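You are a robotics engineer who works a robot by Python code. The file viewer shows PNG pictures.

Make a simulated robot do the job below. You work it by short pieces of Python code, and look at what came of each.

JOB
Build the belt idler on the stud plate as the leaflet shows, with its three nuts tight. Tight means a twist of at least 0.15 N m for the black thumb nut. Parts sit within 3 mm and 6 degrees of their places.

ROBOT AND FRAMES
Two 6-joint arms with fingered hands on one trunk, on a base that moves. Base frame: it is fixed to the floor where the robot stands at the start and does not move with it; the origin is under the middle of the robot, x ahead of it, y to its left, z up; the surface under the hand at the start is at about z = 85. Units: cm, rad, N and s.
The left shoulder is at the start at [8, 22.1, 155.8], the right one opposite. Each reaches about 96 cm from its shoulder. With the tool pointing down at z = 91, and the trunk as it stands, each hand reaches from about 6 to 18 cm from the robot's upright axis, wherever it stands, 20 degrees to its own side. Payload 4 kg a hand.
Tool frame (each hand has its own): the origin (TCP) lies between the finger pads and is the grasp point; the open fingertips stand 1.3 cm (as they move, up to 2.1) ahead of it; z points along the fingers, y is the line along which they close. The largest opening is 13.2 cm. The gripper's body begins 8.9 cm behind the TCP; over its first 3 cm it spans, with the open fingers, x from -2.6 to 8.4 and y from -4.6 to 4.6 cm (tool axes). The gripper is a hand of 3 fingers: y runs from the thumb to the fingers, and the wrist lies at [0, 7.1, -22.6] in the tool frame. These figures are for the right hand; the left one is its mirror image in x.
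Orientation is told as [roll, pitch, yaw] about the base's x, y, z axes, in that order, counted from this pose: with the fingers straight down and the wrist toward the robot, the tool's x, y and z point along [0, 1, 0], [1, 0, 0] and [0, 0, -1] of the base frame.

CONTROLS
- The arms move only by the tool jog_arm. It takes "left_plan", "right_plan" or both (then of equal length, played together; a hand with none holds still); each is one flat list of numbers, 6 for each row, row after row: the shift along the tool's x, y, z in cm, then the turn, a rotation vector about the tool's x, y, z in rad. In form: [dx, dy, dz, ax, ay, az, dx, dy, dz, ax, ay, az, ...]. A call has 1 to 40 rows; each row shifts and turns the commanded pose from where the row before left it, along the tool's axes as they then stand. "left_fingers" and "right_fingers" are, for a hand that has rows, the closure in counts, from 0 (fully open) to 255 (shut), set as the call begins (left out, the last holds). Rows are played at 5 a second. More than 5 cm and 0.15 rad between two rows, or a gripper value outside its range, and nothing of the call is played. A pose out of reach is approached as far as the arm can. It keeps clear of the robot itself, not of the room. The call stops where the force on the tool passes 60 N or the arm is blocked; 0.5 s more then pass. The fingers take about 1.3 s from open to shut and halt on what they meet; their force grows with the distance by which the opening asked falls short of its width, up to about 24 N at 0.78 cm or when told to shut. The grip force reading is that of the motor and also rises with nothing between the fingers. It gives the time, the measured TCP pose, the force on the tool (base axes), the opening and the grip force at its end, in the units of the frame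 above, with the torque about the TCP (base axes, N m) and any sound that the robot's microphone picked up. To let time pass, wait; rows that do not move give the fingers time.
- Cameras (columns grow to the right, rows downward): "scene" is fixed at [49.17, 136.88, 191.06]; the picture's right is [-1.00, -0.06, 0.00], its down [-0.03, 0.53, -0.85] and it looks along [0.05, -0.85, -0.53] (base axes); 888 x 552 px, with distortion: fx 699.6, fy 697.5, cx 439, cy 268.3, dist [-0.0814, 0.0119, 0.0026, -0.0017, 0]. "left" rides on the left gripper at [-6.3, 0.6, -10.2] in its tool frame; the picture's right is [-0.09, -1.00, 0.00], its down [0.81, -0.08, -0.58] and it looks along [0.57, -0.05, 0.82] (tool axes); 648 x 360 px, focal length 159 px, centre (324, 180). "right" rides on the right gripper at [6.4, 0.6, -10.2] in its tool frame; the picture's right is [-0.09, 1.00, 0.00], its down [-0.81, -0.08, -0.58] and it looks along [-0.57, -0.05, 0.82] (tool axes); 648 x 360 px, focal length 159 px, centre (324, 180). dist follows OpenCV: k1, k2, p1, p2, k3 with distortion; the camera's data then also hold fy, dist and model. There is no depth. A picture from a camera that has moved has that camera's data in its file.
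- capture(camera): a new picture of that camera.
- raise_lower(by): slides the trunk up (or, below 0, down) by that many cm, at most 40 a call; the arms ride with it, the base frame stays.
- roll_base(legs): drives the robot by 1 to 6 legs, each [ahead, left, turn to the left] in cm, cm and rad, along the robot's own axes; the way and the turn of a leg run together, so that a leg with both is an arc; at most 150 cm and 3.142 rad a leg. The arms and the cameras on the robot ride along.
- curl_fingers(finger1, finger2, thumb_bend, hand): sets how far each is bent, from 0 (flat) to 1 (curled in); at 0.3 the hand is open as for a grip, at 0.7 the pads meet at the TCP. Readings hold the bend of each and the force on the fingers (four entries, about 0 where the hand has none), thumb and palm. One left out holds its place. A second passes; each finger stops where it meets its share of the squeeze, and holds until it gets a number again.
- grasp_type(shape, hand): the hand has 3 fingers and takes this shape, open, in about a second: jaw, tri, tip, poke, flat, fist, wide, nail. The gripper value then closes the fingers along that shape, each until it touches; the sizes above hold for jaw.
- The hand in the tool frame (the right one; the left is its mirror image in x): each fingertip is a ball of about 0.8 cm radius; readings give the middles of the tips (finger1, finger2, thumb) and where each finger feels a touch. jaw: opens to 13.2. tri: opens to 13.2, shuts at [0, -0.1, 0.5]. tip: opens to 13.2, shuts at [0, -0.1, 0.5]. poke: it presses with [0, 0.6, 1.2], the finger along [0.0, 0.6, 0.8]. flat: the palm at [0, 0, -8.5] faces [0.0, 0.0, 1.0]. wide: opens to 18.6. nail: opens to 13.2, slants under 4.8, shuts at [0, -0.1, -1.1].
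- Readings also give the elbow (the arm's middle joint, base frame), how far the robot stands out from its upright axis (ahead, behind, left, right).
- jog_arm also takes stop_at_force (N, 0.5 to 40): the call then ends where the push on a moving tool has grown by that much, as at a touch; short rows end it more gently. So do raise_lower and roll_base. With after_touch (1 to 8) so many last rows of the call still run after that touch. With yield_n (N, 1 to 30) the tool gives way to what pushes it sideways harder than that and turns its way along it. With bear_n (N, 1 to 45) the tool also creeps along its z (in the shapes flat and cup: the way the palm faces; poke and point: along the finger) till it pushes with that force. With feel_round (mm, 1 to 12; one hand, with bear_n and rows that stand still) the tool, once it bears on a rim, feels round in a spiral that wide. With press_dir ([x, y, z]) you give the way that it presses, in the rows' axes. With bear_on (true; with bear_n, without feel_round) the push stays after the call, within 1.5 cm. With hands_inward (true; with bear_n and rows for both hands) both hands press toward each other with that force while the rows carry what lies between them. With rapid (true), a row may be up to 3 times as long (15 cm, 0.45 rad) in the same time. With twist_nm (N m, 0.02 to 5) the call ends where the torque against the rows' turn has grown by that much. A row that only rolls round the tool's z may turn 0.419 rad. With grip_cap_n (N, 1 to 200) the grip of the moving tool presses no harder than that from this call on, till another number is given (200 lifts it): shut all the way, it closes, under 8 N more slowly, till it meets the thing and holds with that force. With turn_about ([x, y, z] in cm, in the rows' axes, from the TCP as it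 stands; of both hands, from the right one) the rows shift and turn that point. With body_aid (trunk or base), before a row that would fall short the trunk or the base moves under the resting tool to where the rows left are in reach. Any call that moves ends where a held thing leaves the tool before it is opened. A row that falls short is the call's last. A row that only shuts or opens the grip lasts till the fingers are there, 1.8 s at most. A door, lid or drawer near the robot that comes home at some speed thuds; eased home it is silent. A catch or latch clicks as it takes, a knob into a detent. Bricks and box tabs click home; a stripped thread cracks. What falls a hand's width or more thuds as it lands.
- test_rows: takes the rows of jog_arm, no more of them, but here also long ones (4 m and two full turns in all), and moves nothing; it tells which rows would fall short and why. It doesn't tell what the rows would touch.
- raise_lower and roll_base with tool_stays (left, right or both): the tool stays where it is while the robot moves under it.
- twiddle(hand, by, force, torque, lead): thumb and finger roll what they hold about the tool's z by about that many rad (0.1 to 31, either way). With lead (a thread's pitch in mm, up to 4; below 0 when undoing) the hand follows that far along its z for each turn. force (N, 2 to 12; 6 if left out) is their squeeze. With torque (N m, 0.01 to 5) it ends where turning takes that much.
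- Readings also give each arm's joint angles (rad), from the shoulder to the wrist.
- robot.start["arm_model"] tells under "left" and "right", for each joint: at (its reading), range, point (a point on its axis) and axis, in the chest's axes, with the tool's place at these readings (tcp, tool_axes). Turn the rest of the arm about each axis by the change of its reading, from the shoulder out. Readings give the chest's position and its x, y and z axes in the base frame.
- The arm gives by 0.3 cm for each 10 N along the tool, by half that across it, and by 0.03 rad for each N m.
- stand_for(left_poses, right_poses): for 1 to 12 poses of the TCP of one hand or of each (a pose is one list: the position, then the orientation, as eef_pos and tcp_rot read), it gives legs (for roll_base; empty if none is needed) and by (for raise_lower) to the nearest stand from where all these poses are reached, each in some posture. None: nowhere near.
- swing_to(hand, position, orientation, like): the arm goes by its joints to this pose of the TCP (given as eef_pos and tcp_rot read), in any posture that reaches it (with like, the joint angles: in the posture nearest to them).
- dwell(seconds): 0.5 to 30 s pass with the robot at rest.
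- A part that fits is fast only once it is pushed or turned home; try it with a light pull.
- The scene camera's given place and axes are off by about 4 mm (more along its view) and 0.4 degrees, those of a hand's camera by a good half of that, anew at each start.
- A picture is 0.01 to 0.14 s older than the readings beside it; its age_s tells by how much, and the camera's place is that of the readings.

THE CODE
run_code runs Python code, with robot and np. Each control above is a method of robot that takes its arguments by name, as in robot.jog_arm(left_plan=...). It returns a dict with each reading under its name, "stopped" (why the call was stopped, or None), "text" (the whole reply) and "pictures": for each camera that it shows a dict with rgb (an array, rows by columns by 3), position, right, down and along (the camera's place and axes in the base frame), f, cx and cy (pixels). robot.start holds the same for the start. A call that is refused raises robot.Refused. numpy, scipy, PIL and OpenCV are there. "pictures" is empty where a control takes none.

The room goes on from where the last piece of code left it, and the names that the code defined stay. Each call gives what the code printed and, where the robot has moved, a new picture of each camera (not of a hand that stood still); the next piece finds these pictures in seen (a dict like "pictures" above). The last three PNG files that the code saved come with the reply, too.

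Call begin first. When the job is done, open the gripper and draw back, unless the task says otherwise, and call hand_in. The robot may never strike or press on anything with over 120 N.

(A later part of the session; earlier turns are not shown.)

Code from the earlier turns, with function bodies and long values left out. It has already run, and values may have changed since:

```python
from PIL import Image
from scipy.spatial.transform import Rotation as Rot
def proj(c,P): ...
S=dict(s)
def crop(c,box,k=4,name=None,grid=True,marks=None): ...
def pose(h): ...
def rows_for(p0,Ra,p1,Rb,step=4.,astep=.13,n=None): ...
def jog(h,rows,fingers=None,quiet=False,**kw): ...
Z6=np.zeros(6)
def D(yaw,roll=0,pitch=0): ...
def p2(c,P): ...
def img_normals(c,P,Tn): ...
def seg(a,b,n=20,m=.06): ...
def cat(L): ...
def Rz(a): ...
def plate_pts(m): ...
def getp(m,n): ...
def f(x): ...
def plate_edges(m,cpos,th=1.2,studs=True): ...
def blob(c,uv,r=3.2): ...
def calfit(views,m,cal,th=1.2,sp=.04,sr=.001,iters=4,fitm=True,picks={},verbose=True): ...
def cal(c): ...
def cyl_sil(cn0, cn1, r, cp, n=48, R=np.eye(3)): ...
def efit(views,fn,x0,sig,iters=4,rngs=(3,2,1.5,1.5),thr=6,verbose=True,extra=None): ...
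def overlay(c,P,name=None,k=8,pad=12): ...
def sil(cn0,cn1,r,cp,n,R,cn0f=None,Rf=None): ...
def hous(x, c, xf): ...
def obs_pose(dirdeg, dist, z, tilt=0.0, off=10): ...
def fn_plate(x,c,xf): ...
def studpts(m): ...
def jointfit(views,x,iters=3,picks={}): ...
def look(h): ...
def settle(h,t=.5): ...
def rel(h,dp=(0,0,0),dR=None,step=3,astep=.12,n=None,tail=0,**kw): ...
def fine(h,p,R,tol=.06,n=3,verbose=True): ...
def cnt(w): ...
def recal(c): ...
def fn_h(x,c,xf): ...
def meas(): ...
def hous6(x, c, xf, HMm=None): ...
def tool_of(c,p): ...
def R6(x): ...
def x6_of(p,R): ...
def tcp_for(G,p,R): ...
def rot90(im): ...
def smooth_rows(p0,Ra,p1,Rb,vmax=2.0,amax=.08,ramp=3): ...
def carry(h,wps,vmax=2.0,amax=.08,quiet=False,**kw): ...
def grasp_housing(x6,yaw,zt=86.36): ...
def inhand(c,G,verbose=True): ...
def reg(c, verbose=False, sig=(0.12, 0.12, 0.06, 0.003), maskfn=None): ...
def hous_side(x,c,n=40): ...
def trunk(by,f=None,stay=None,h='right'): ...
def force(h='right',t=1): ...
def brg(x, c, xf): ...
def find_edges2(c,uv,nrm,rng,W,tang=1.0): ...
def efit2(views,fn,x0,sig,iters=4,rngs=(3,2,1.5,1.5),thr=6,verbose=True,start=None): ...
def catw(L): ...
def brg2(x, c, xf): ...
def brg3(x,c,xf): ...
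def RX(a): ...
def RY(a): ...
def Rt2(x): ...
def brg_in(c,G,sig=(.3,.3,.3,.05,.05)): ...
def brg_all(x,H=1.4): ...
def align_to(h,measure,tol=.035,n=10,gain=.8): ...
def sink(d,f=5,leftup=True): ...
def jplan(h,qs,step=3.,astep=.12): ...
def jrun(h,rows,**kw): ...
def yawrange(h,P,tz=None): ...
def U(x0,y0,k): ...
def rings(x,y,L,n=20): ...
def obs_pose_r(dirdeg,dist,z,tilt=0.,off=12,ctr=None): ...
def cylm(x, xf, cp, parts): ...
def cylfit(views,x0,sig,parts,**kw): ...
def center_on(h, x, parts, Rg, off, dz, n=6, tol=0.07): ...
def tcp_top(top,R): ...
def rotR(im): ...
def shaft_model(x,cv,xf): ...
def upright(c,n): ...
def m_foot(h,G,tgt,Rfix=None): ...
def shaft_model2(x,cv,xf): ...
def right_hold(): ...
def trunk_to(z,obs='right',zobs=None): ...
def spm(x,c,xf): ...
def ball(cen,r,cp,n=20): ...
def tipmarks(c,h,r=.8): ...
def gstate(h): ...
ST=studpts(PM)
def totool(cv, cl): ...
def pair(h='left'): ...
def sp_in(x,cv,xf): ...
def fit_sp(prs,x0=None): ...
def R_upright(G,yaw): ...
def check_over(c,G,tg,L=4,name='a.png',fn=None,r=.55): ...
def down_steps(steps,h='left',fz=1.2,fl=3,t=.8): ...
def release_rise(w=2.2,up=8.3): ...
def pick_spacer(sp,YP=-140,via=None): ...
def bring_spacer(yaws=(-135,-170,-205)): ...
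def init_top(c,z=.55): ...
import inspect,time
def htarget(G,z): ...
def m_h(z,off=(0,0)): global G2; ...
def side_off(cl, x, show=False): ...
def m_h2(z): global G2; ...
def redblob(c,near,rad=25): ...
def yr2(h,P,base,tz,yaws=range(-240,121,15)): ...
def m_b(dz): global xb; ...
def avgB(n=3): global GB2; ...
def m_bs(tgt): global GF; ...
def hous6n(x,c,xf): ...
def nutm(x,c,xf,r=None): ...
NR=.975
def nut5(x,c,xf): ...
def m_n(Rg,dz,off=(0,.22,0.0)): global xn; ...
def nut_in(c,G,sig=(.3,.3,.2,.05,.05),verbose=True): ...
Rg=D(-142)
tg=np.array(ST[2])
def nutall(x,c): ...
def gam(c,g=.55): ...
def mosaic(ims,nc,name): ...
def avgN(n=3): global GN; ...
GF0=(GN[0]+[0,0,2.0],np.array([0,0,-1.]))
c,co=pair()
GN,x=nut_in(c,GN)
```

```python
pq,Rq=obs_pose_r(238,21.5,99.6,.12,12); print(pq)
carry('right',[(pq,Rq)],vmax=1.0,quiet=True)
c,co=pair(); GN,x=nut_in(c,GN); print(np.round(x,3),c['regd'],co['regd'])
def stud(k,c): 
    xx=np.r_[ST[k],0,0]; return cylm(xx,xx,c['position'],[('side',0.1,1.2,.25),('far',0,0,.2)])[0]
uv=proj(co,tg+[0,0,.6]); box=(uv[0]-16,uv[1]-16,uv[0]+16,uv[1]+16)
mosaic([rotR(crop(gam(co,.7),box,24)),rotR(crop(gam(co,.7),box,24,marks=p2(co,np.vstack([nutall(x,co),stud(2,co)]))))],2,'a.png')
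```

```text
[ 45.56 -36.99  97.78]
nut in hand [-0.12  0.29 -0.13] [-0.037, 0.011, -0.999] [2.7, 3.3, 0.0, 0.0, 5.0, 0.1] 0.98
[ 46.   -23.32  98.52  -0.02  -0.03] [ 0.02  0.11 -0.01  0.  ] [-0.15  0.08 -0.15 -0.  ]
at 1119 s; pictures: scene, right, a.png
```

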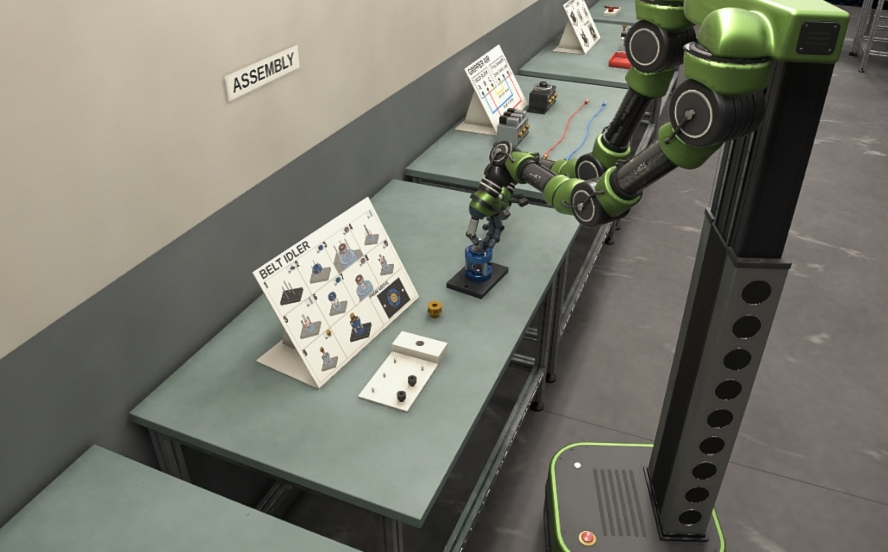

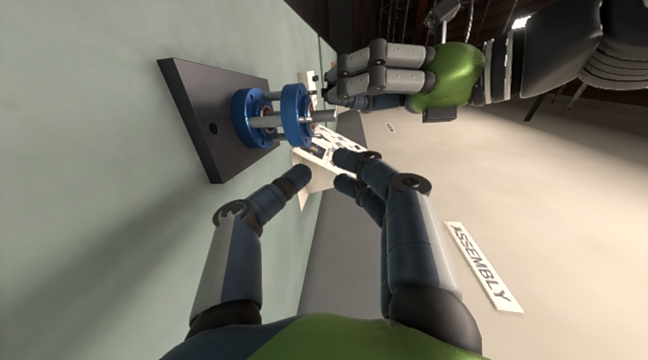

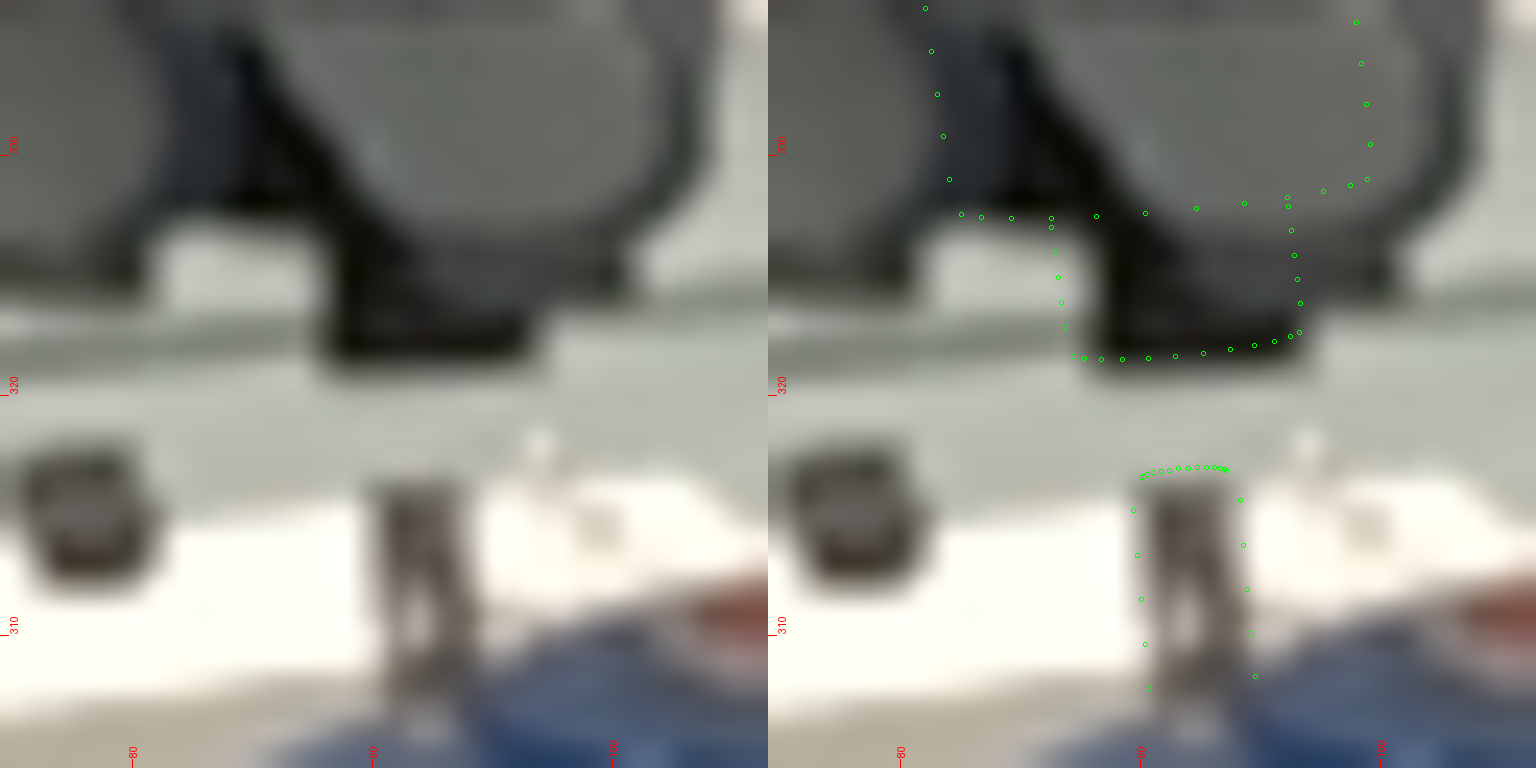

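```python
def nut_both(x,cv,xf):
    if cv['hand']=='left': return cylm(x,xf,cv['position'],[('far',0,0,NR),('near',1.2,0,NR),('full',0,0,.3),('full',0,0,.3),('full',0,0,NR)])
    return cylm(x,xf,cv['position'],[('side',1.65,1.92,.5),('side',1.6,1.9,.5),('near',2.0,0,.5),('near',2.0,0,.5)])
xj=efit([c,co],nut_both,np.r_[x[:3],0,0],[.2,.2,.2,.1,.1])
print('foot',xj[:3]-2*Rt2(xj)[:,2]-tg,'top',xj[:3]-tg)
def nutall(x,c): return cylm(x,x,c['position'],[('full',0,0,NR),('side',0.1,1.1,NR),('near',1.2,0,NR),('side',1.3,1.9,.5),('near',2.0,0,.5)])[0]
mosaic([overlay(gam(c,.6),nut_both(xj,c,xj)[0],k=18,pad=6),rotR(crop(gam(co,.7),box,24,marks=p2(co,np.vstack([nutall(xj,co),stud(2,co)]))))],2,'a.png')
```

```text
fit [46.045, -23.375, 98.409, -0.019, -0.035] 
 sd [0.006, 0.006, 0.009, 0.013, 0.008] n 115 / 124 cost 20.7
foot [ 0.15 -0.01  0.6 ] top [0.08 0.03 2.59]
at 1119 s; pictures: a.png
```

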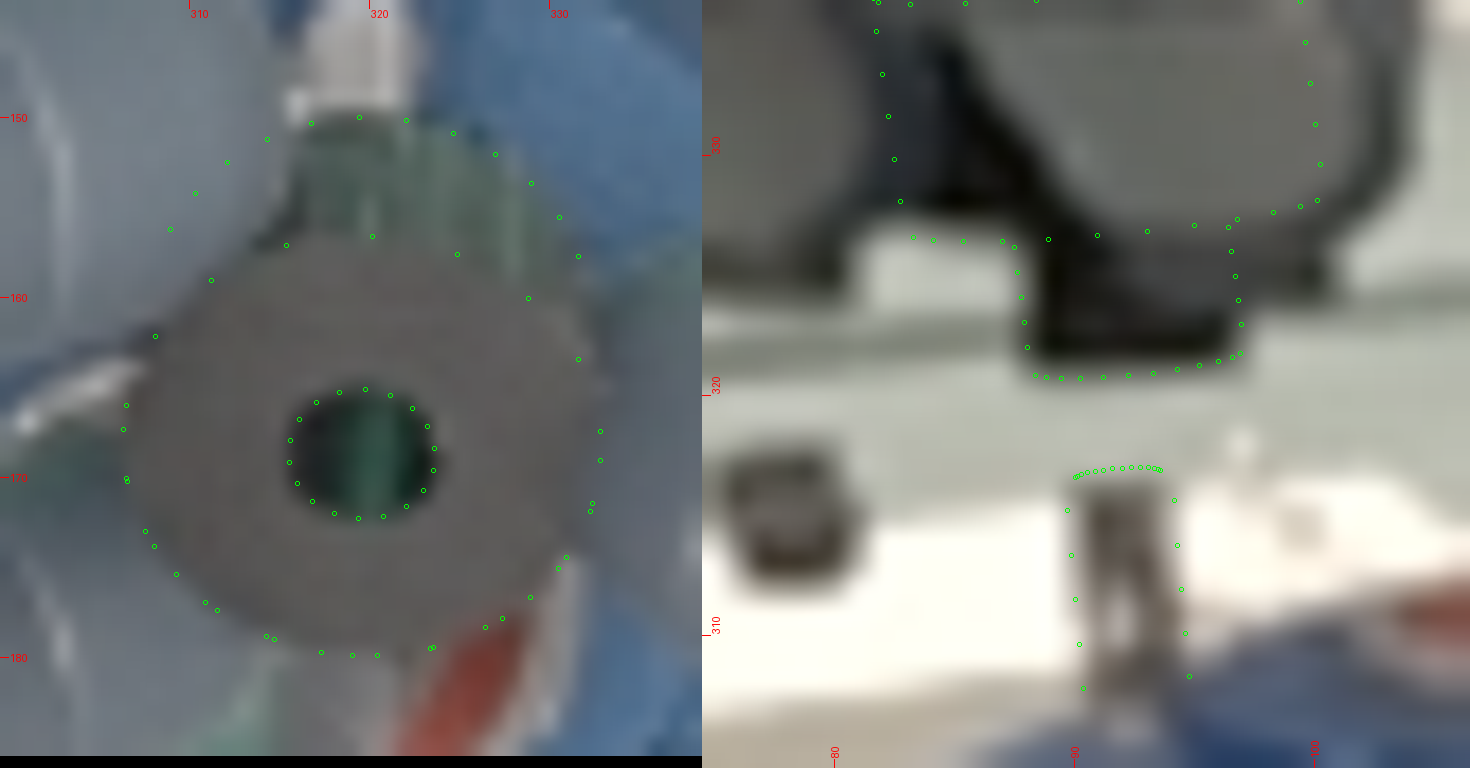

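```python
def fit_nut(c,co,st=.025):
    global GN
    p=c['tp']+c['tR']@GN[0]; n=c['tR']@np.array([0,0,-1.])
    x=efit([c,co],nut_both,[*p,-n[1],n[0]],[.2,.2,.2,st,st],verbose=False)
    GN=(tool_of(c,x[:3]),c['tR'].T@Rt2(x)[:,2]); return x
def m_nut(tgt):
    def m():
        c,co=pair(); x=fit_nut(c,co); foot=x[:3]-2*Rt2(x)[:,2]
        print('   foot',np.round(foot-tg,3),'tilt',np.round(x[3:],3),'GN',np.round(GN[0],2),S['left_finger forces'])
        return np.array(tgt)-foot,None,(c,co,x)
    return m
def show_nut(c,co,x,k):
    uv=proj(co,ST[k]+[0,0,.3]); box=(uv[0]-18,uv[1]-18,uv[0]+18,uv[1]+18)
    mosaic([overlay(gam(c,.6),nut_both(x,c,x)[0],k=14,pad=14),rotR(crop(gam(co,.7),box,20,marks=p2(co,np.vstack([nutall(x,co),stud(k,co)]))))],2,'a.png')
c,co,x=align_to('left',m_nut(tg+[0,0,.45]),tol=.04,n=10)
show_nut(c,co,x,2)
```

```text
foot [ 0.15 -0.    0.6 ] tilt [-0.02 -0.04] GN [-0.05  0.29 -0.02] [2.9, 3.2, 0.0, 0.1, 5.0, 0.0]
  err [-0.15  0.   -0.15] 
   foot [-0.01 -0.08  0.51] tilt [-0.02 -0.04] GN [-0.01  0.28  0.02] [2.6, 3.3, 0.0, 0.1, 5.0, 0.0]
  err [ 0.01  0.08 -0.06] 
   foot [-0.    0.02  0.49] tilt [-0.01 -0.03] GN [0.01 0.28 0.04] [2.8, 3.3, 0.0, 0.0, 5.1, 0.0]
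  err [ 0.   -0.02 -0.04]
at 1122 s; pictures: scene, a.png
```

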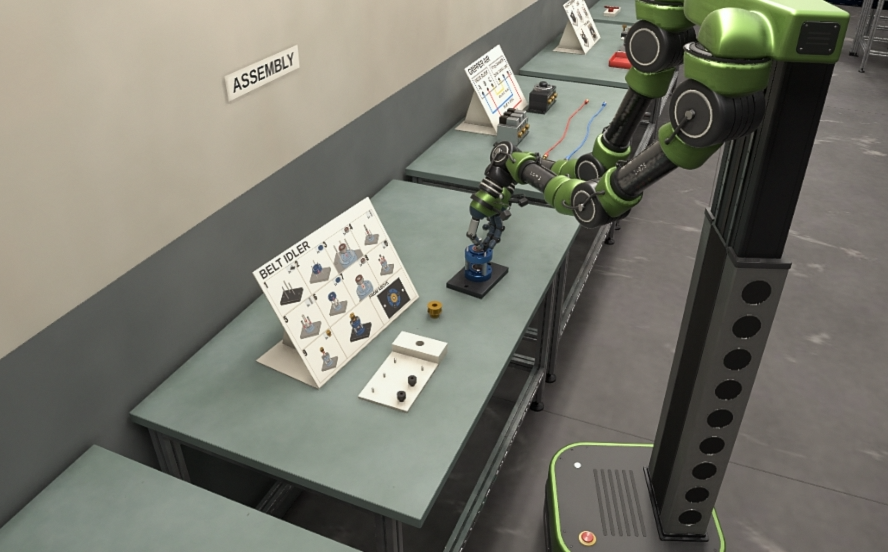

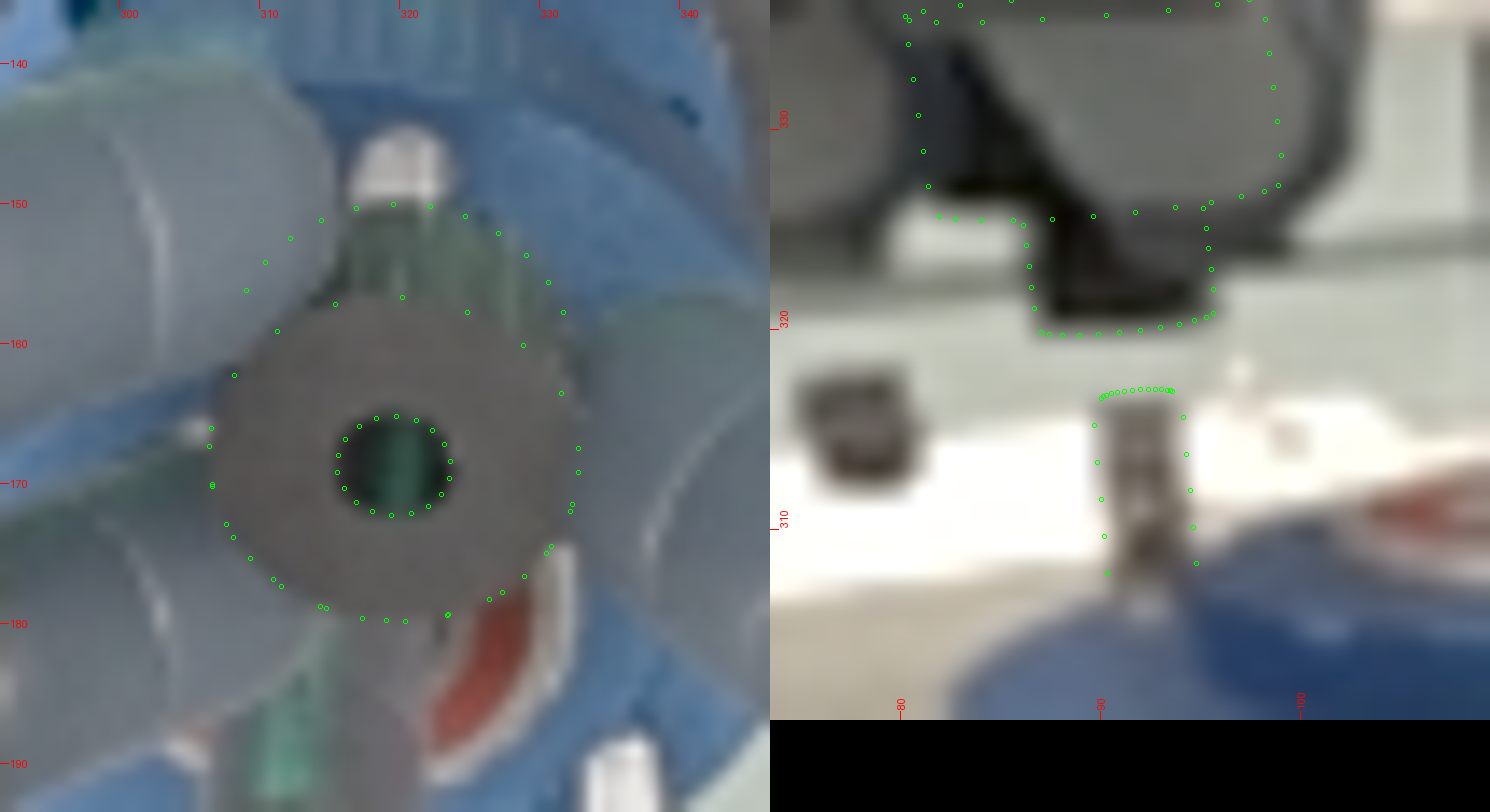

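```python
ok=down_steps([.3,.15,.15,.15,.15,.15,.15,.15],'left',fz=.7,fl=1.5)
e,_,(c,co,x)=m_nut(tg)(); gstate('left')
show_nut(c,co,x,2)
```

```text
down 0.30 z 98.06 F [-0.05 -0.52 -0.65] [2.7, 3.3, 0.0, 0.0, 5.1, 0.0]  []
  down 0.45 z 97.82 F [-0.06  0.25 -0.02] [2.6, 3.2, 0.0, 0.0, 5.1, 0.0]  []
  down 0.60 z 97.61 F [ 0.22 -0.02 -0.15] [3.3, 3.8, 0.0, 0.1, 5.9, 0.1]  []
  down 0.75 z 97.46 F [-0.18  0.11 -0.42] [3.2, 3.9, 0.1, 0.1, 5.7, 0.0]  []
  down 0.90 z 97.26 F [ 0.21 -0.27 -0.12] [3.2, 3.2, 0.0, 0.1, 5.0, 0.0]  []
  down 1.05 z 97.23 F [-0.01 -0.02 -0.2 ] [3.4, 3.1, 0.0, 0.0, 5.1, 0.1]  []
  down 1.20 z 97.02 F [-0.13 -0.21 -0.35] [3.3, 3.1, 0.0, 0.1, 5.1, 0.1]  []
  down 1.35 z 96.93 F [ 0.25 -0.1  -0.46] [3.8, 3.9, 0.0, 0.0, 6.2, 0.1]  []
   foot [ 0.02 -0.03 -0.84] tilt [-0.01 -0.04] GN [-0.02  0.32 -0.01] [3.8, 3.8, 0.0, 0.1, 6.2, 0.0]
   tips [[-1.23, 1.48, 0.49], [1.2, 1.41, 0.43], [0.0, -1.31, 0.41]] F [3.8, 3.8, 0.0, 0.1, 6.2, 0.0] gf 6.0 w 1.1 touch [[-0.65, 1.09, 0.49], [0.68, 0.93, 0.45], [-0.07, -0.6, 0.43]]
at 1135 s; pictures: scene, right, left, a.png
```

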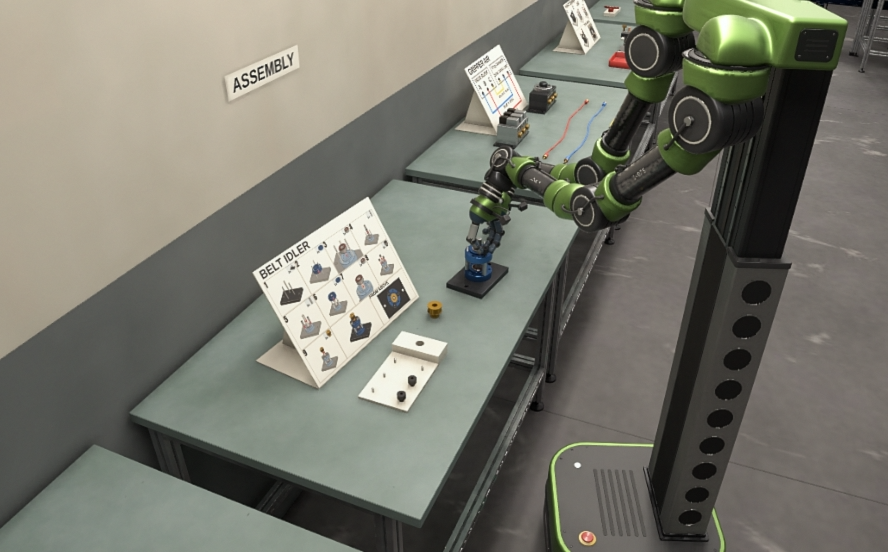

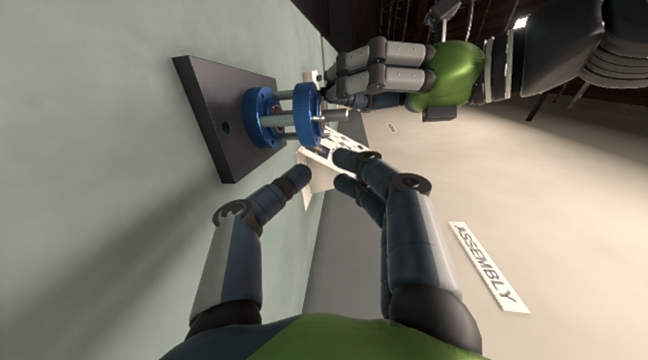

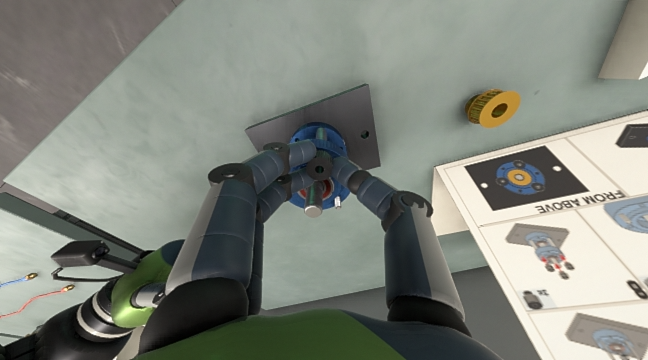

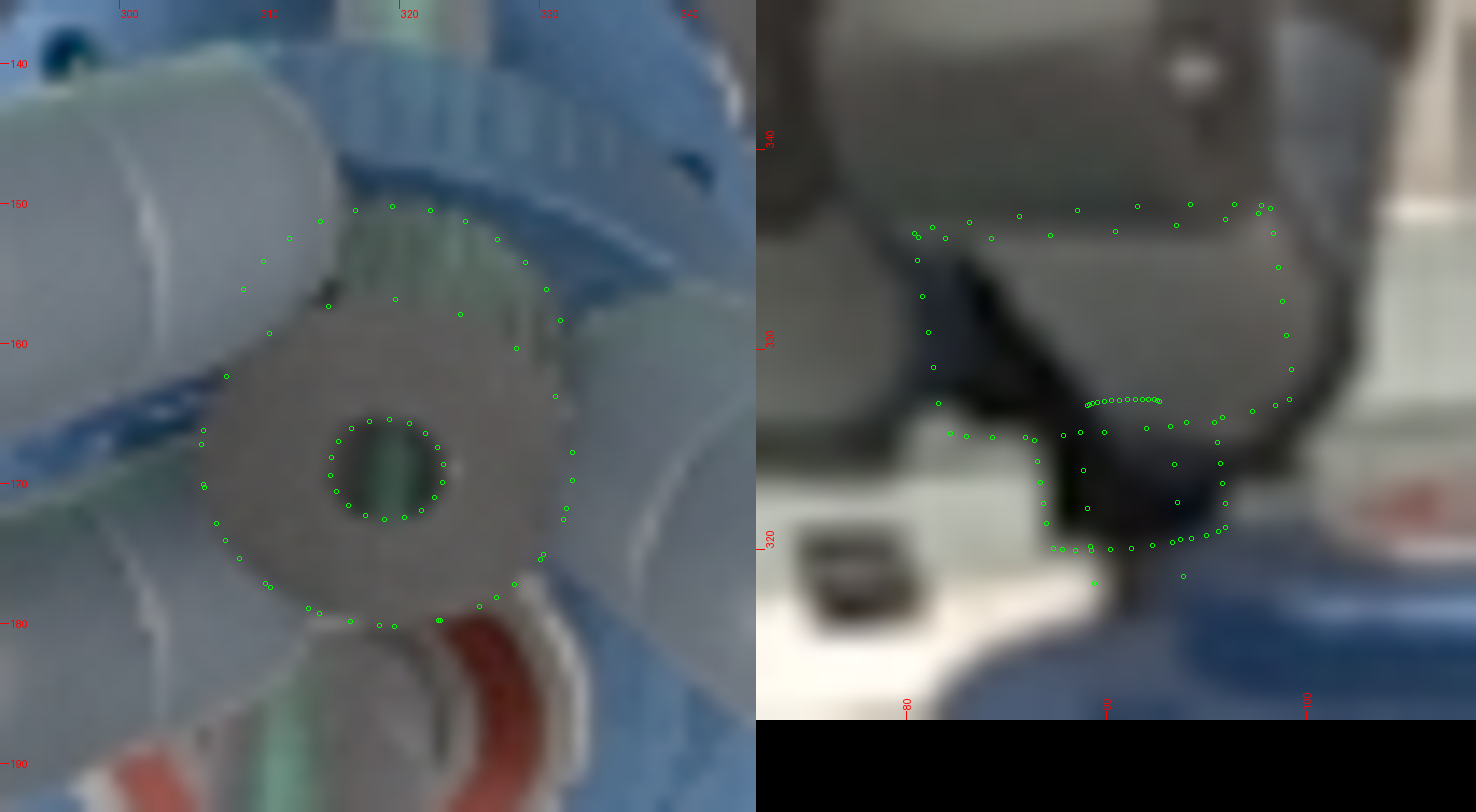

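```python
ok=down_steps([.1,.1,.1,.1,.1],'left',fz=.7,fl=1.5)
e,_,(c,co,x)=m_nut(tg)(); gstate('left'); force('left',1.5)
show_nut(c,co,x,2)
```

```text
down 0.10 z 96.81 F [ 0.55 -0.98 -1.07] [3.2, 4.3, 0.1, 0.0, 5.7, 0.0]  []
  down 0.20 z 96.81 F [ 1.85 -0.32  0.68] [3.9, 5.0, 0.1, 0.0, 8.4, 0.0]  []
   foot [ 0.02  0.03 -0.89] tilt [-0.02 -0.04] GN [-0.03  0.24 -0.14] [3.9, 5.0, 0.0, 0.0, 8.3, 0.0]
   tips [[-1.2, 1.39, 0.52], [1.2, 1.41, 0.43], [0.0, -1.31, 0.41]] F [3.9, 5.0, 0.0, 0.0, 8.3, 0.0] gf 8.1 w 1.16 touch [[-0.81, 1.01, 0.47], [0.64, 0.93, 0.5], [0.04, -0.71, 0.35]]
   meanF [1.89, -0.33, 0.98] M [0.0, 0.02, 0.0] fingers [4.0, 5.1, 0.1, 0.0, 8.3, 0.0] w 1.16
at 1140 s; pictures: scene, a.png
```

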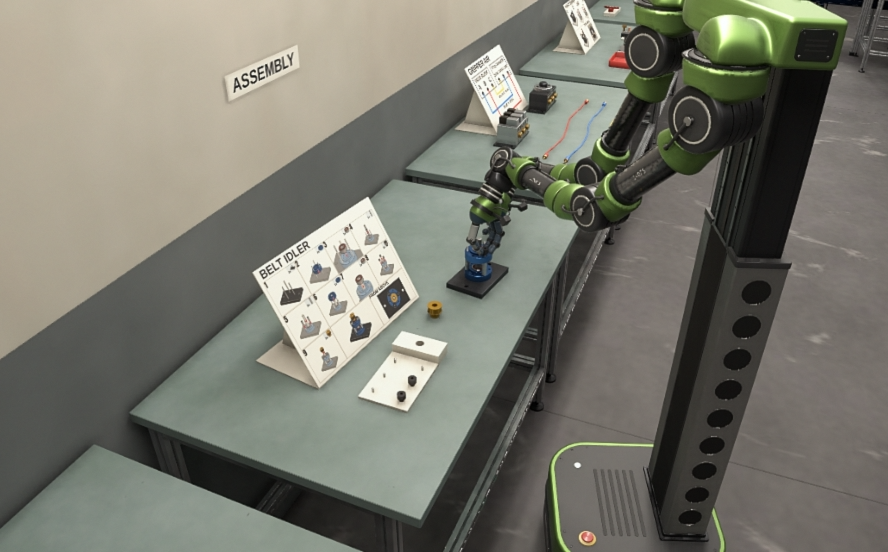

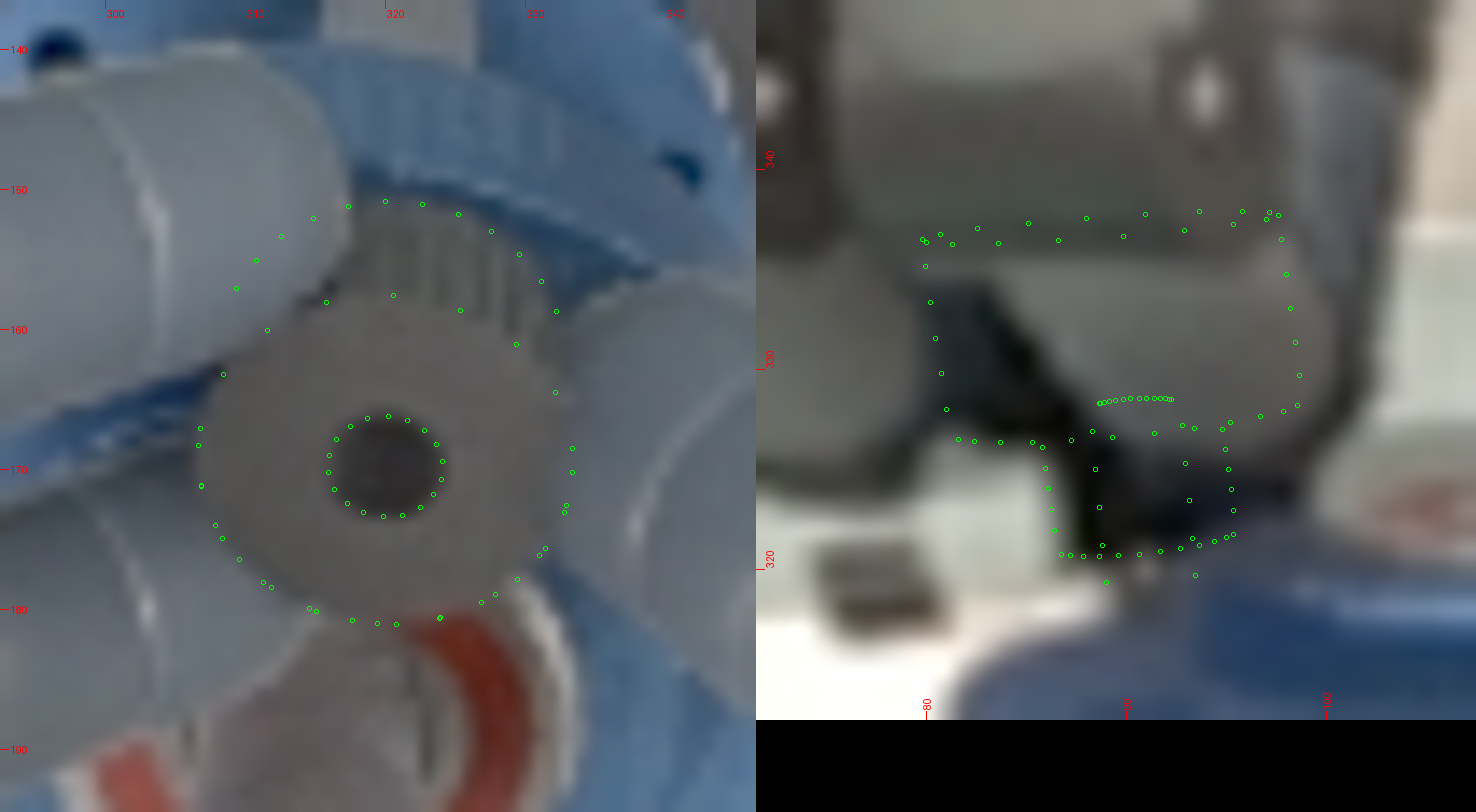

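```python
def yaw_of(h='left'):
    R=pose(h)[1]; return np.degrees(np.arctan2(R[1,1],R[0,1]))
def turn_rows(ang,n,dz=0): return [[0,0,dz/n,0,0,ang/n] for i in range(n)]
AXT=[0,.28,0]
for i in range(3):
    r=jog('left',turn_rows(np.radians(17),3),turn_about=AXT,twist_nm=.12); force('left',.6)
    c=reg(look('left')); print('   yaw',round(yaw_of(),1),'stud in tool',np.round(tool_of(c,tg),2),'regd',np.round(c['regd'],3),S['left_joint angles'],r.get('heard'))
c,co=pair(); x=fit_nut(c,co); print(x[:3]-tg); show_nut(c,co,x,2)
```

```text
left t 1141.1 pos [ 46.24 -23.21  96.63] rot [-0.004, 0.002, -2.775] F [1.0, -1.7, 0.4] M [0.02, 0.02, 0.02] w 1.1 gf 6.1 stop None
   meanF [-0.1, -1.14, 0.23] M [-0.04, 0.05, 0.05] fingers [2.9, 4.7, 0.0, 0.0, 5.4, 0.1] w 1.22
   yaw -159.0 stud in tool [0.08 0.24 1.  ] regd [ 0.12 -0.04 -0.02 -0.  ] [-0.986, 0.545, 0.0, 1.089, -0.686, -1.48, -1.777] None
left t 1142.9 pos [ 46.34 -23.32  96.69] rot [-0.001, -0.003, -3.07] F [-0.1, -0.5, 0.3] M [-0.02, -0.02, 0.01] w 1.1 gf 5.8 stop None
   meanF [-0.07, -1.74, 0.06] M [-0.01, 0.0, 0.0] fingers [2.8, 4.8, 0.0, 0.0, 5.5, 0.0] w 1.16
   yaw -175.9 stud in tool [0.07 0.27 0.97] regd [-0.01  0.06 -0.04 -0.  ] [-0.97, 0.483, 0.0, 1.19, -0.609, -1.325, -2.049] None
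left t 1144.6 pos [ 46.3  -23.35  96.7 ] rot [0.002, -0.005, 2.914] F [0.1, -0.3, 0.8] M [0.0, -0.02, 0.0] w 1.12 gf 7.4 stop None
   meanF [-0.13, -0.68, 0.4] M [-0.01, -0.06, 0.03] fingers [3.7, 5.5, 0.1, 0.1, 7.3, 0.0] w 1.12
   yaw 167.0 stud in tool [0.1  0.29 0.94] regd [-0.11 -0.08 -0.03 -0.  ] [-0.946, 0.435, 0.0, 1.265, -0.471, -1.18, -2.354] None
[-0.    0.04  0.98]
at 1146 s; pictures: scene, left, a.png
```

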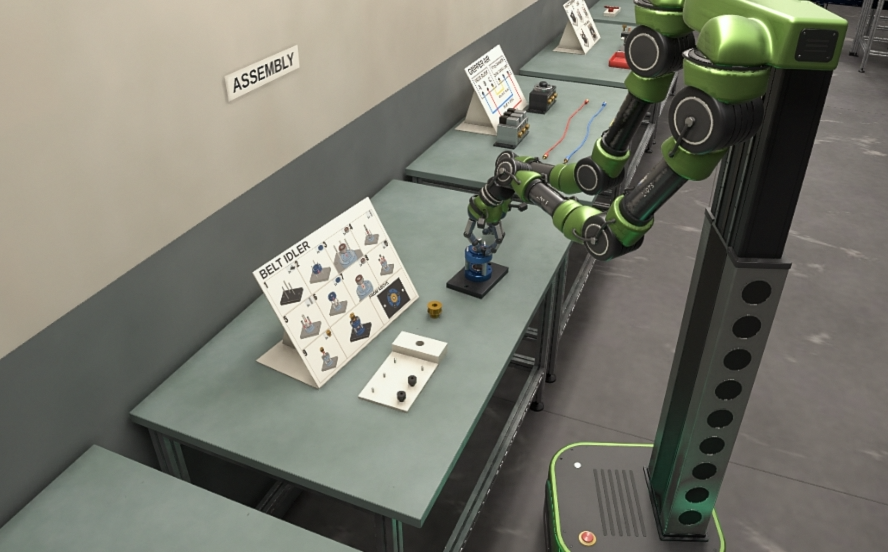

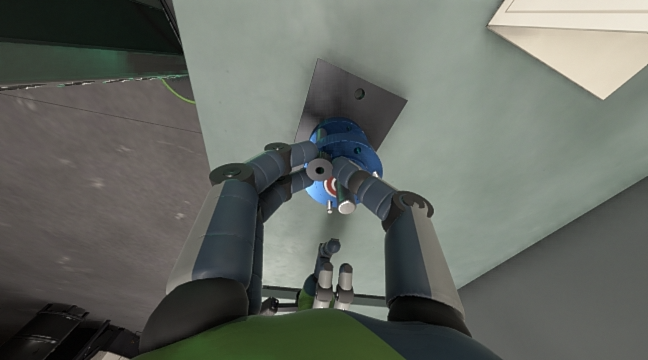

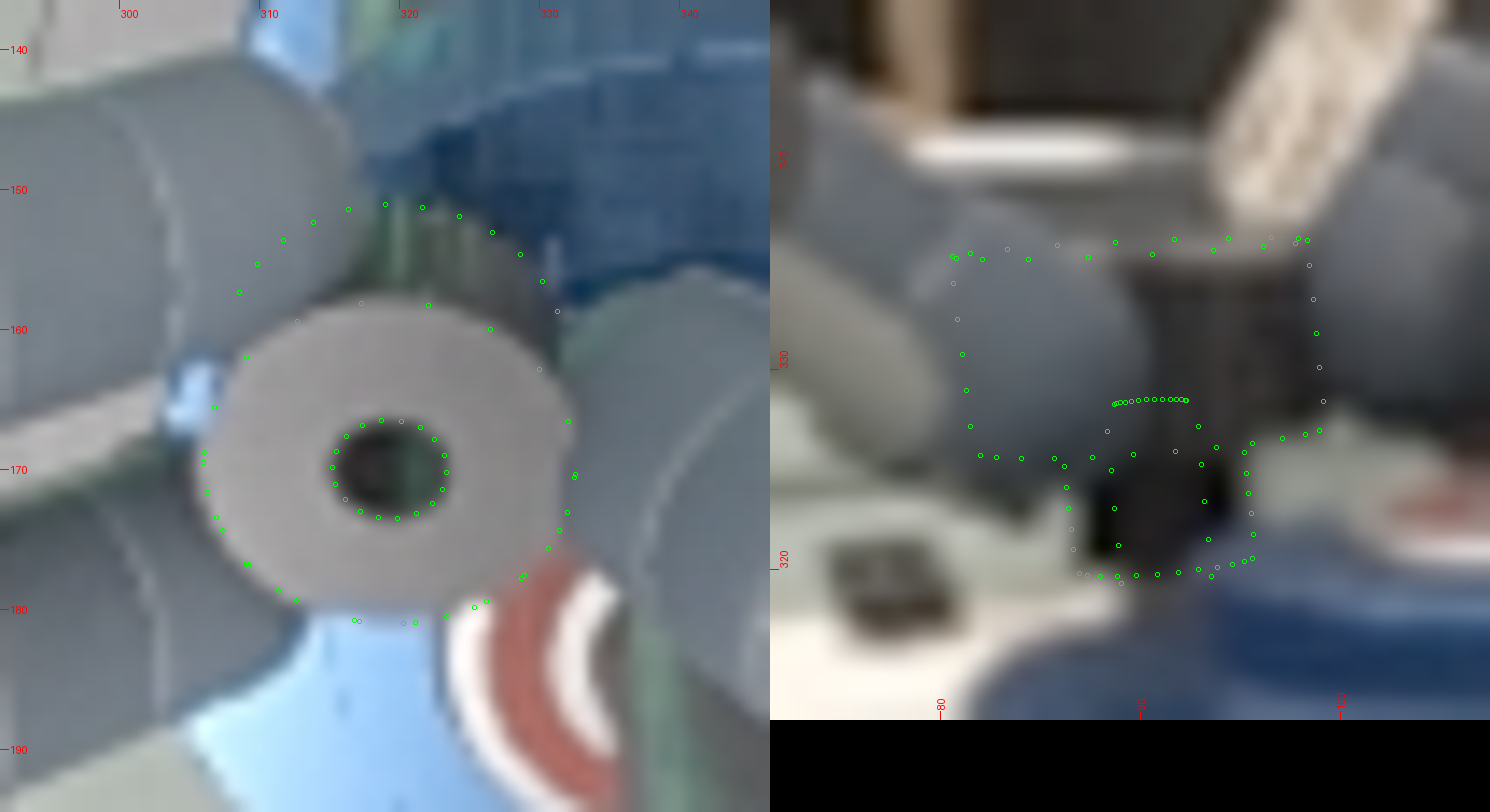

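```python
def nut_z(c,k,z0):
    def fn(x,cv,xf): return cylm(np.r_[x,0,0],np.r_[xf,0,0],cv['position'],[('full',0,0,NR),('full',0,0,.3),('near',1.2,0,NR)])
    x=efit([c],fn,[*ST[k][:2],z0],[.02,.02,.3],verbose=False); return x[2]
def goto_grip(k,yaw,zt,n=None,ax=AXT):
    # open hand: turn about the stud to this yaw, tool upright, stud on the grip axis
    c=reg(look('left')); p,R=c['tp'],c['tR']; y0=np.degrees(np.arctan2(R[1,1],R[0,1])); dy=(yaw-y0+180)%360-180
    n=n or max(1,int(np.ceil(abs(np.radians(dy))/.14))); s0=p+R@np.array(ax); s1=np.r_[ST[k][:2],zt]; rows_=[]; E=R@D(y0).T; ev=Rot.from_matrix(E).as_rotvec()
    for i in range(1,n+1):
        Ri=Rot.from_rotvec(ev*(1-i/n)).as_matrix()@D(y0+dy*i/n); pi=s0+(s1-s0)*i/n-Ri@np.array(ax)
        rows_+=rows_for(p,R,pi,Ri,n=1); p,R=pi,Ri
    r=jog('left',rows_,quiet=True)
    if r['stopped'] or 'out of reach' in r['text'] or np.linalg.norm(r['left_wrist_force'])>5: raise Exception(r['text'])
    return r
ZN={}
def stroke(k,y_hi,y_lo,zt,cap=8,tw=.1,fix=.12):
    jog('left',[Z6]*2,fingers=cnt(2.6),quiet=True)
    goto_grip(k,y_hi,zt)
    c=reg(look('left')); e=tool_of(c,np.r_[ST[k][:2],zt])-AXT
    if np.linalg.norm(e[:2])>fix or abs(e[2])>.15:
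        goto_grip(k,y_hi,zt); c=reg(look('left')); e=tool_of(c,np.r_[ST[k][:2],zt])-AXT
    ZN[k]=nut_z(c,k,ZN.get(k,96.75))
    r0=jog('left',[Z6]*3,fingers=255,grip_cap_n=cap,quiet=True); f0=S['left_finger forces']; F0=r0['left_wrist_force']
    ang=np.radians(y_hi-y_lo); n=int(np.ceil(ang/.14))
    r=jog('left',turn_rows(ang,n)+[Z6],turn_about=AXT,twist_nm=tw,quiet=True)
    print('t%.0f ztop %.3f e'%(S['time'],ZN[k]),np.round(e,2),'reg',np.round(c['regd'][[0,1,3]],3).tolist(),'grip',f0[:2]+f0[4:5],'F0',F0,'| yaw %.0f'%yaw_of(),'F',r['left_wrist_force'],'Mz',r['left_moment'][2],S['left_finger forces'][4],r['stopped'] or '',r.get('heard') or '')
    if 'out of reach' in r['text']: raise Exception(r['text'])
    return r
t0=time.time()
for i in range(6):
    r=stroke(2,-137,-197,96.75)
    if r['stopped']: break
print(time.time()-t0)
c,co=pair(); x=fit_nut(c,co); print(x[:3]-tg); show_nut(c,co,x,2)
```

```text
t1153 ztop 96.730 e [-0.   -0.07  0.02] reg [0.008, 0.02, -0.001] grip [2.6, 2.3, 4.7] F0 [1.2, -0.1, 0.3] | yaw 163 F [-3.2, -0.3, 0.4] Mz 0.01 4.6  
t1161 ztop 96.771 e [-0.08 -0.11 -0.01] reg [0.019, 0.017, -0.0] grip [2.5, 2.0, 4.5] F0 [-0.5, -0.2, -0.2] | yaw 163 F [-2.8, -2.9, -2.3] Mz 0.01 5.3  
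t1171 ztop 96.745 e [ 0.02 -0.01 -0.02] reg [-0.026, 0.015, -0.001] grip [4.6, 1.3, 4.8] F0 [-1.8, 0.0, -0.9] | yaw 163 F [-1.1, 1.7, 1.0] Mz 0.0 4.8  
t1178 ztop 96.717 e [ 0.09 -0.07  0.  ] reg [0.061, 0.112, 0.0] grip [3.1, 3.6, 6.9] F0 [2.0, 0.8, 0.2] | yaw 163 F [2.0, -0.2, -1.9] Mz 0.04 7.3  
t1186 ztop 96.680 e [-0.08 -0.03 -0.14] reg [-0.032, -0.059, 0.001] grip [2.8, 5.1, 7.3] F0 [-2.2, 2.2, 0.3] | yaw 163 F [0.6, 0.3, 0.4] Mz 0.03 4.0  
t1194 ztop 96.678 e [ 0.01 -0.08 -0.05] reg [-0.013, 0.013, -0.001] grip [3.6, 6.7, 5.3] F0 [-3.9, -1.3, 3.1] | yaw 163 F [-2.0, 0.7, 1.7] Mz 0.0 4.7  
165.59076237678528
[-0.    0.02  0.89]
at 1194 s; pictures: scene, left, a.png
```

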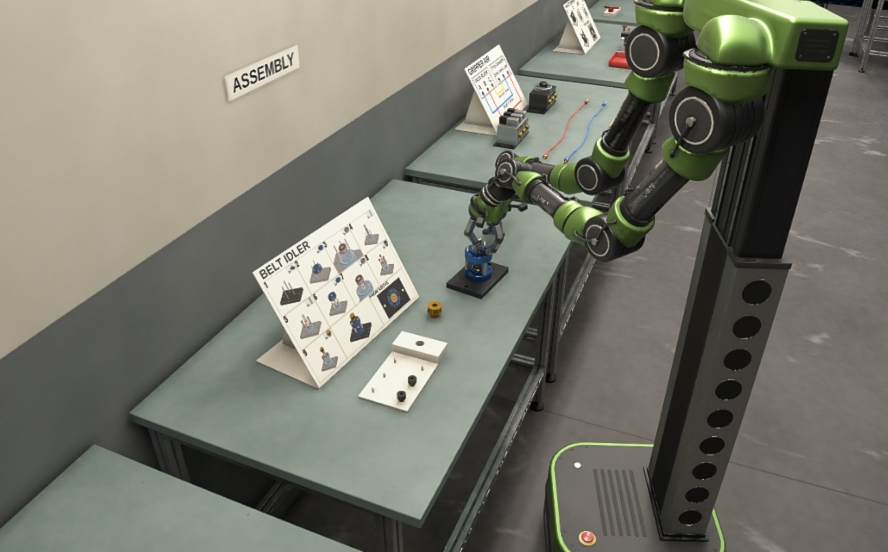

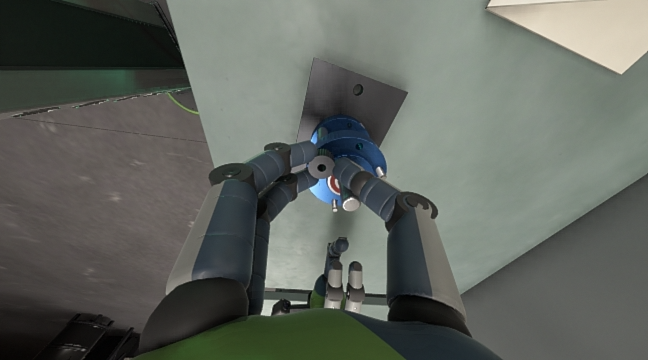

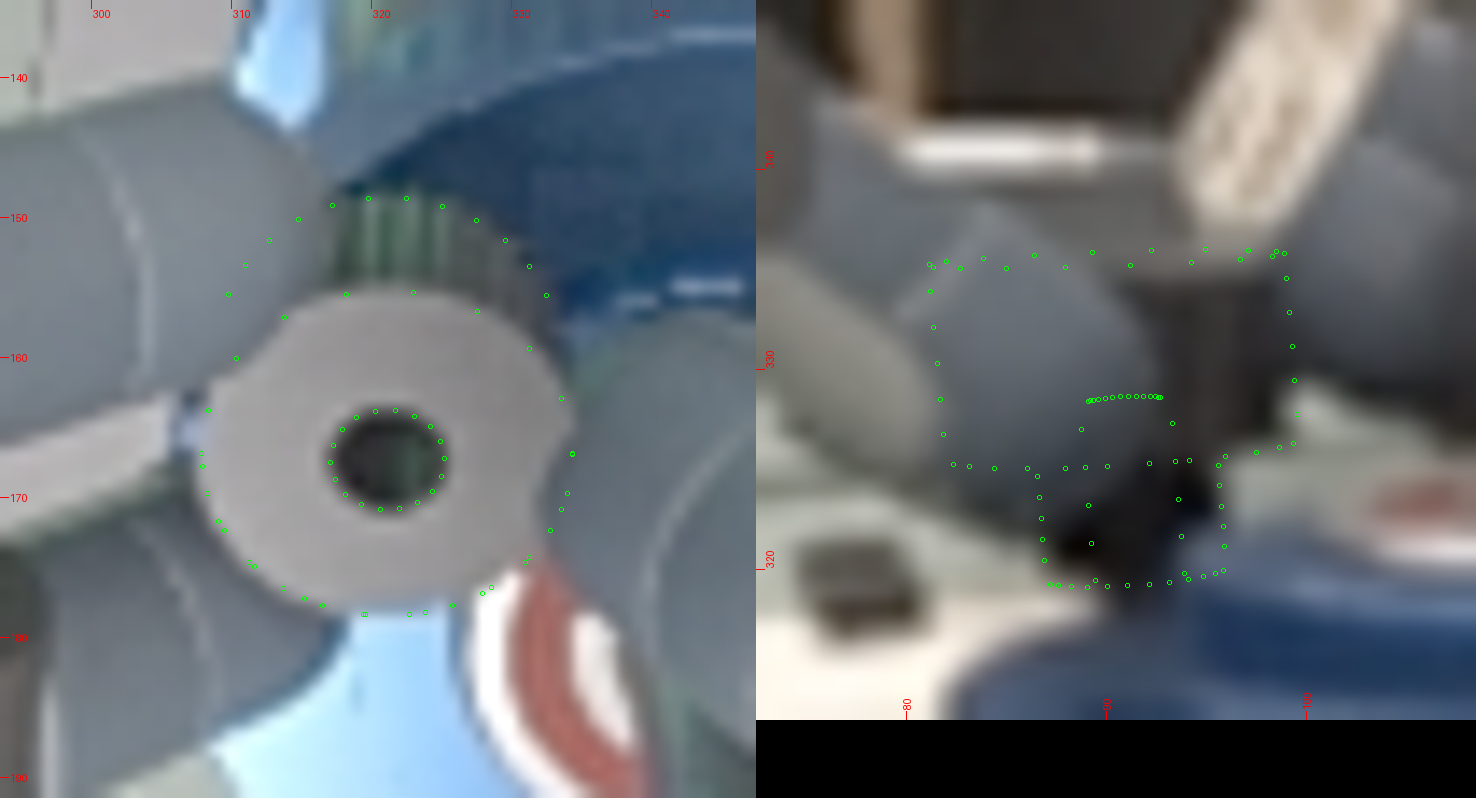

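```python
def run_strokes(k,y_hi,y_lo,n,tmax=260):
    t0=time.time()
    for i in range(n):
        r=stroke(k,y_hi,y_lo,max(96.62,ZN.get(k,96.75)+.03))
        if r['stopped'] or abs(r['left_moment'][2])>.075: print('TORQUE'); return True
        if time.time()-t0>tmax: break
    return False
run_strokes(2,-137,-197,9)
```

```text
t1202 ztop 96.662 e [ 0.05  0.04 -0.03] reg [0.018, -0.078, 0.001] grip [4.0, 7.6, 5.6] F0 [-2.2, -2.4, 2.5] | yaw 163 F [-4.8, -3.1, -1.2] Mz 0.02 5.2  
Traceback (most recent call last):
  File "code159", line 8, in <module>
    run_strokes(2,-137,-197,9)
    ~~~~~~~~~~~^^^^^^^^^^^^^^^
  File "code159", line 4, in run_strokes
    r=stroke(k,y_hi,y_lo,max(96.62,ZN.get(k,96.75)+.03))
  File "code158", line 17, in stroke
    goto_grip(k,y_hi,zt)
    ~~~~~~~~~^^^^^^^^^^^
  File "code158", line 12, in goto_grip
    if r['stopped'] or 'out of reach' in r['text'] or np.linalg.norm(r['left_wrist_force'])>5: raise Exception(r['text'])
                                                                                               ^^^^^^^^^^^^^^^^^^^^^^^^^^
Exception: time: 1207.4
left_eef_pos: [45.99, -23.07, 96.26]
left_tcp_rot: [-0.006, -0.003, -2.395]
left_wrist_force: [-6.5, 1.5, 2.1]
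left_moment: [-0.03, 0.14, -0.23]
left_gripper_width: 2.84
left_finger_force: 0.1
left_shape: jaw
left_bend: [0.62, 0.59, 0.61]
left_finger forces: [0.1, 7.4, 0.0, 0.1, 0.1, 0.1]
left_fingertips: [[-1.27, 2.03, 0.48], [1.2, 2.61, 0.52], [-0.03, -2.24, 0.42]]
left_touch: [-, [1.64, 2.58, 1.51], -]
left_joint angles: [-0.984, 0.642, 0.0, 0.911, -0.688, -1.663, -1.438]
left_elbow: [22.3, 0.63, 123.45]
right_eef_pos: [45.65, -36.77, 96.25]
right_tcp_rot: [0.0, -1.443, 1.221]
right_wrist_force: [-1.0, 0.0, -0.8]
right_moment: [0.04, -0.01, 0.02]
right_gripper_width: 1.49
right_finger_force: 0.0
right_shape: jaw
right_bend: [0.65, 0.65, 0.66]
right_finger forces: [0.0, 0.1, 0.0, 0.0, 0.0, 0.0]
right_fingertips: [[1.17, 1.67, 0.6], [-1.23, 1.55, 0.61], [0.0, -1.73, 0.44]]
right_joint angles: [0.85, 0.248, 0.0, 1.155, 0.651, -1.77, -2.063]
right_elbow: [16.38, -31.52, 115.59]
left joints allow a turn about the tool's z of: [1.396, -0.698]
trunk travel left (down, up): [-76.4, 7.6]
robot x, y, heading: [-0.07, -0.16, -0.002]
stands out: [51.7, 29.0, 31.9, 63.5]
chest position: [-0.04, -0.41, 151.1]
chest axes: [[1.0, -0.002, -0.0009], [0.002, 1.0, 0.0018], [0.0009, -0.0018, 1.0]]
at 1207 s; pictures: scene, left
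```

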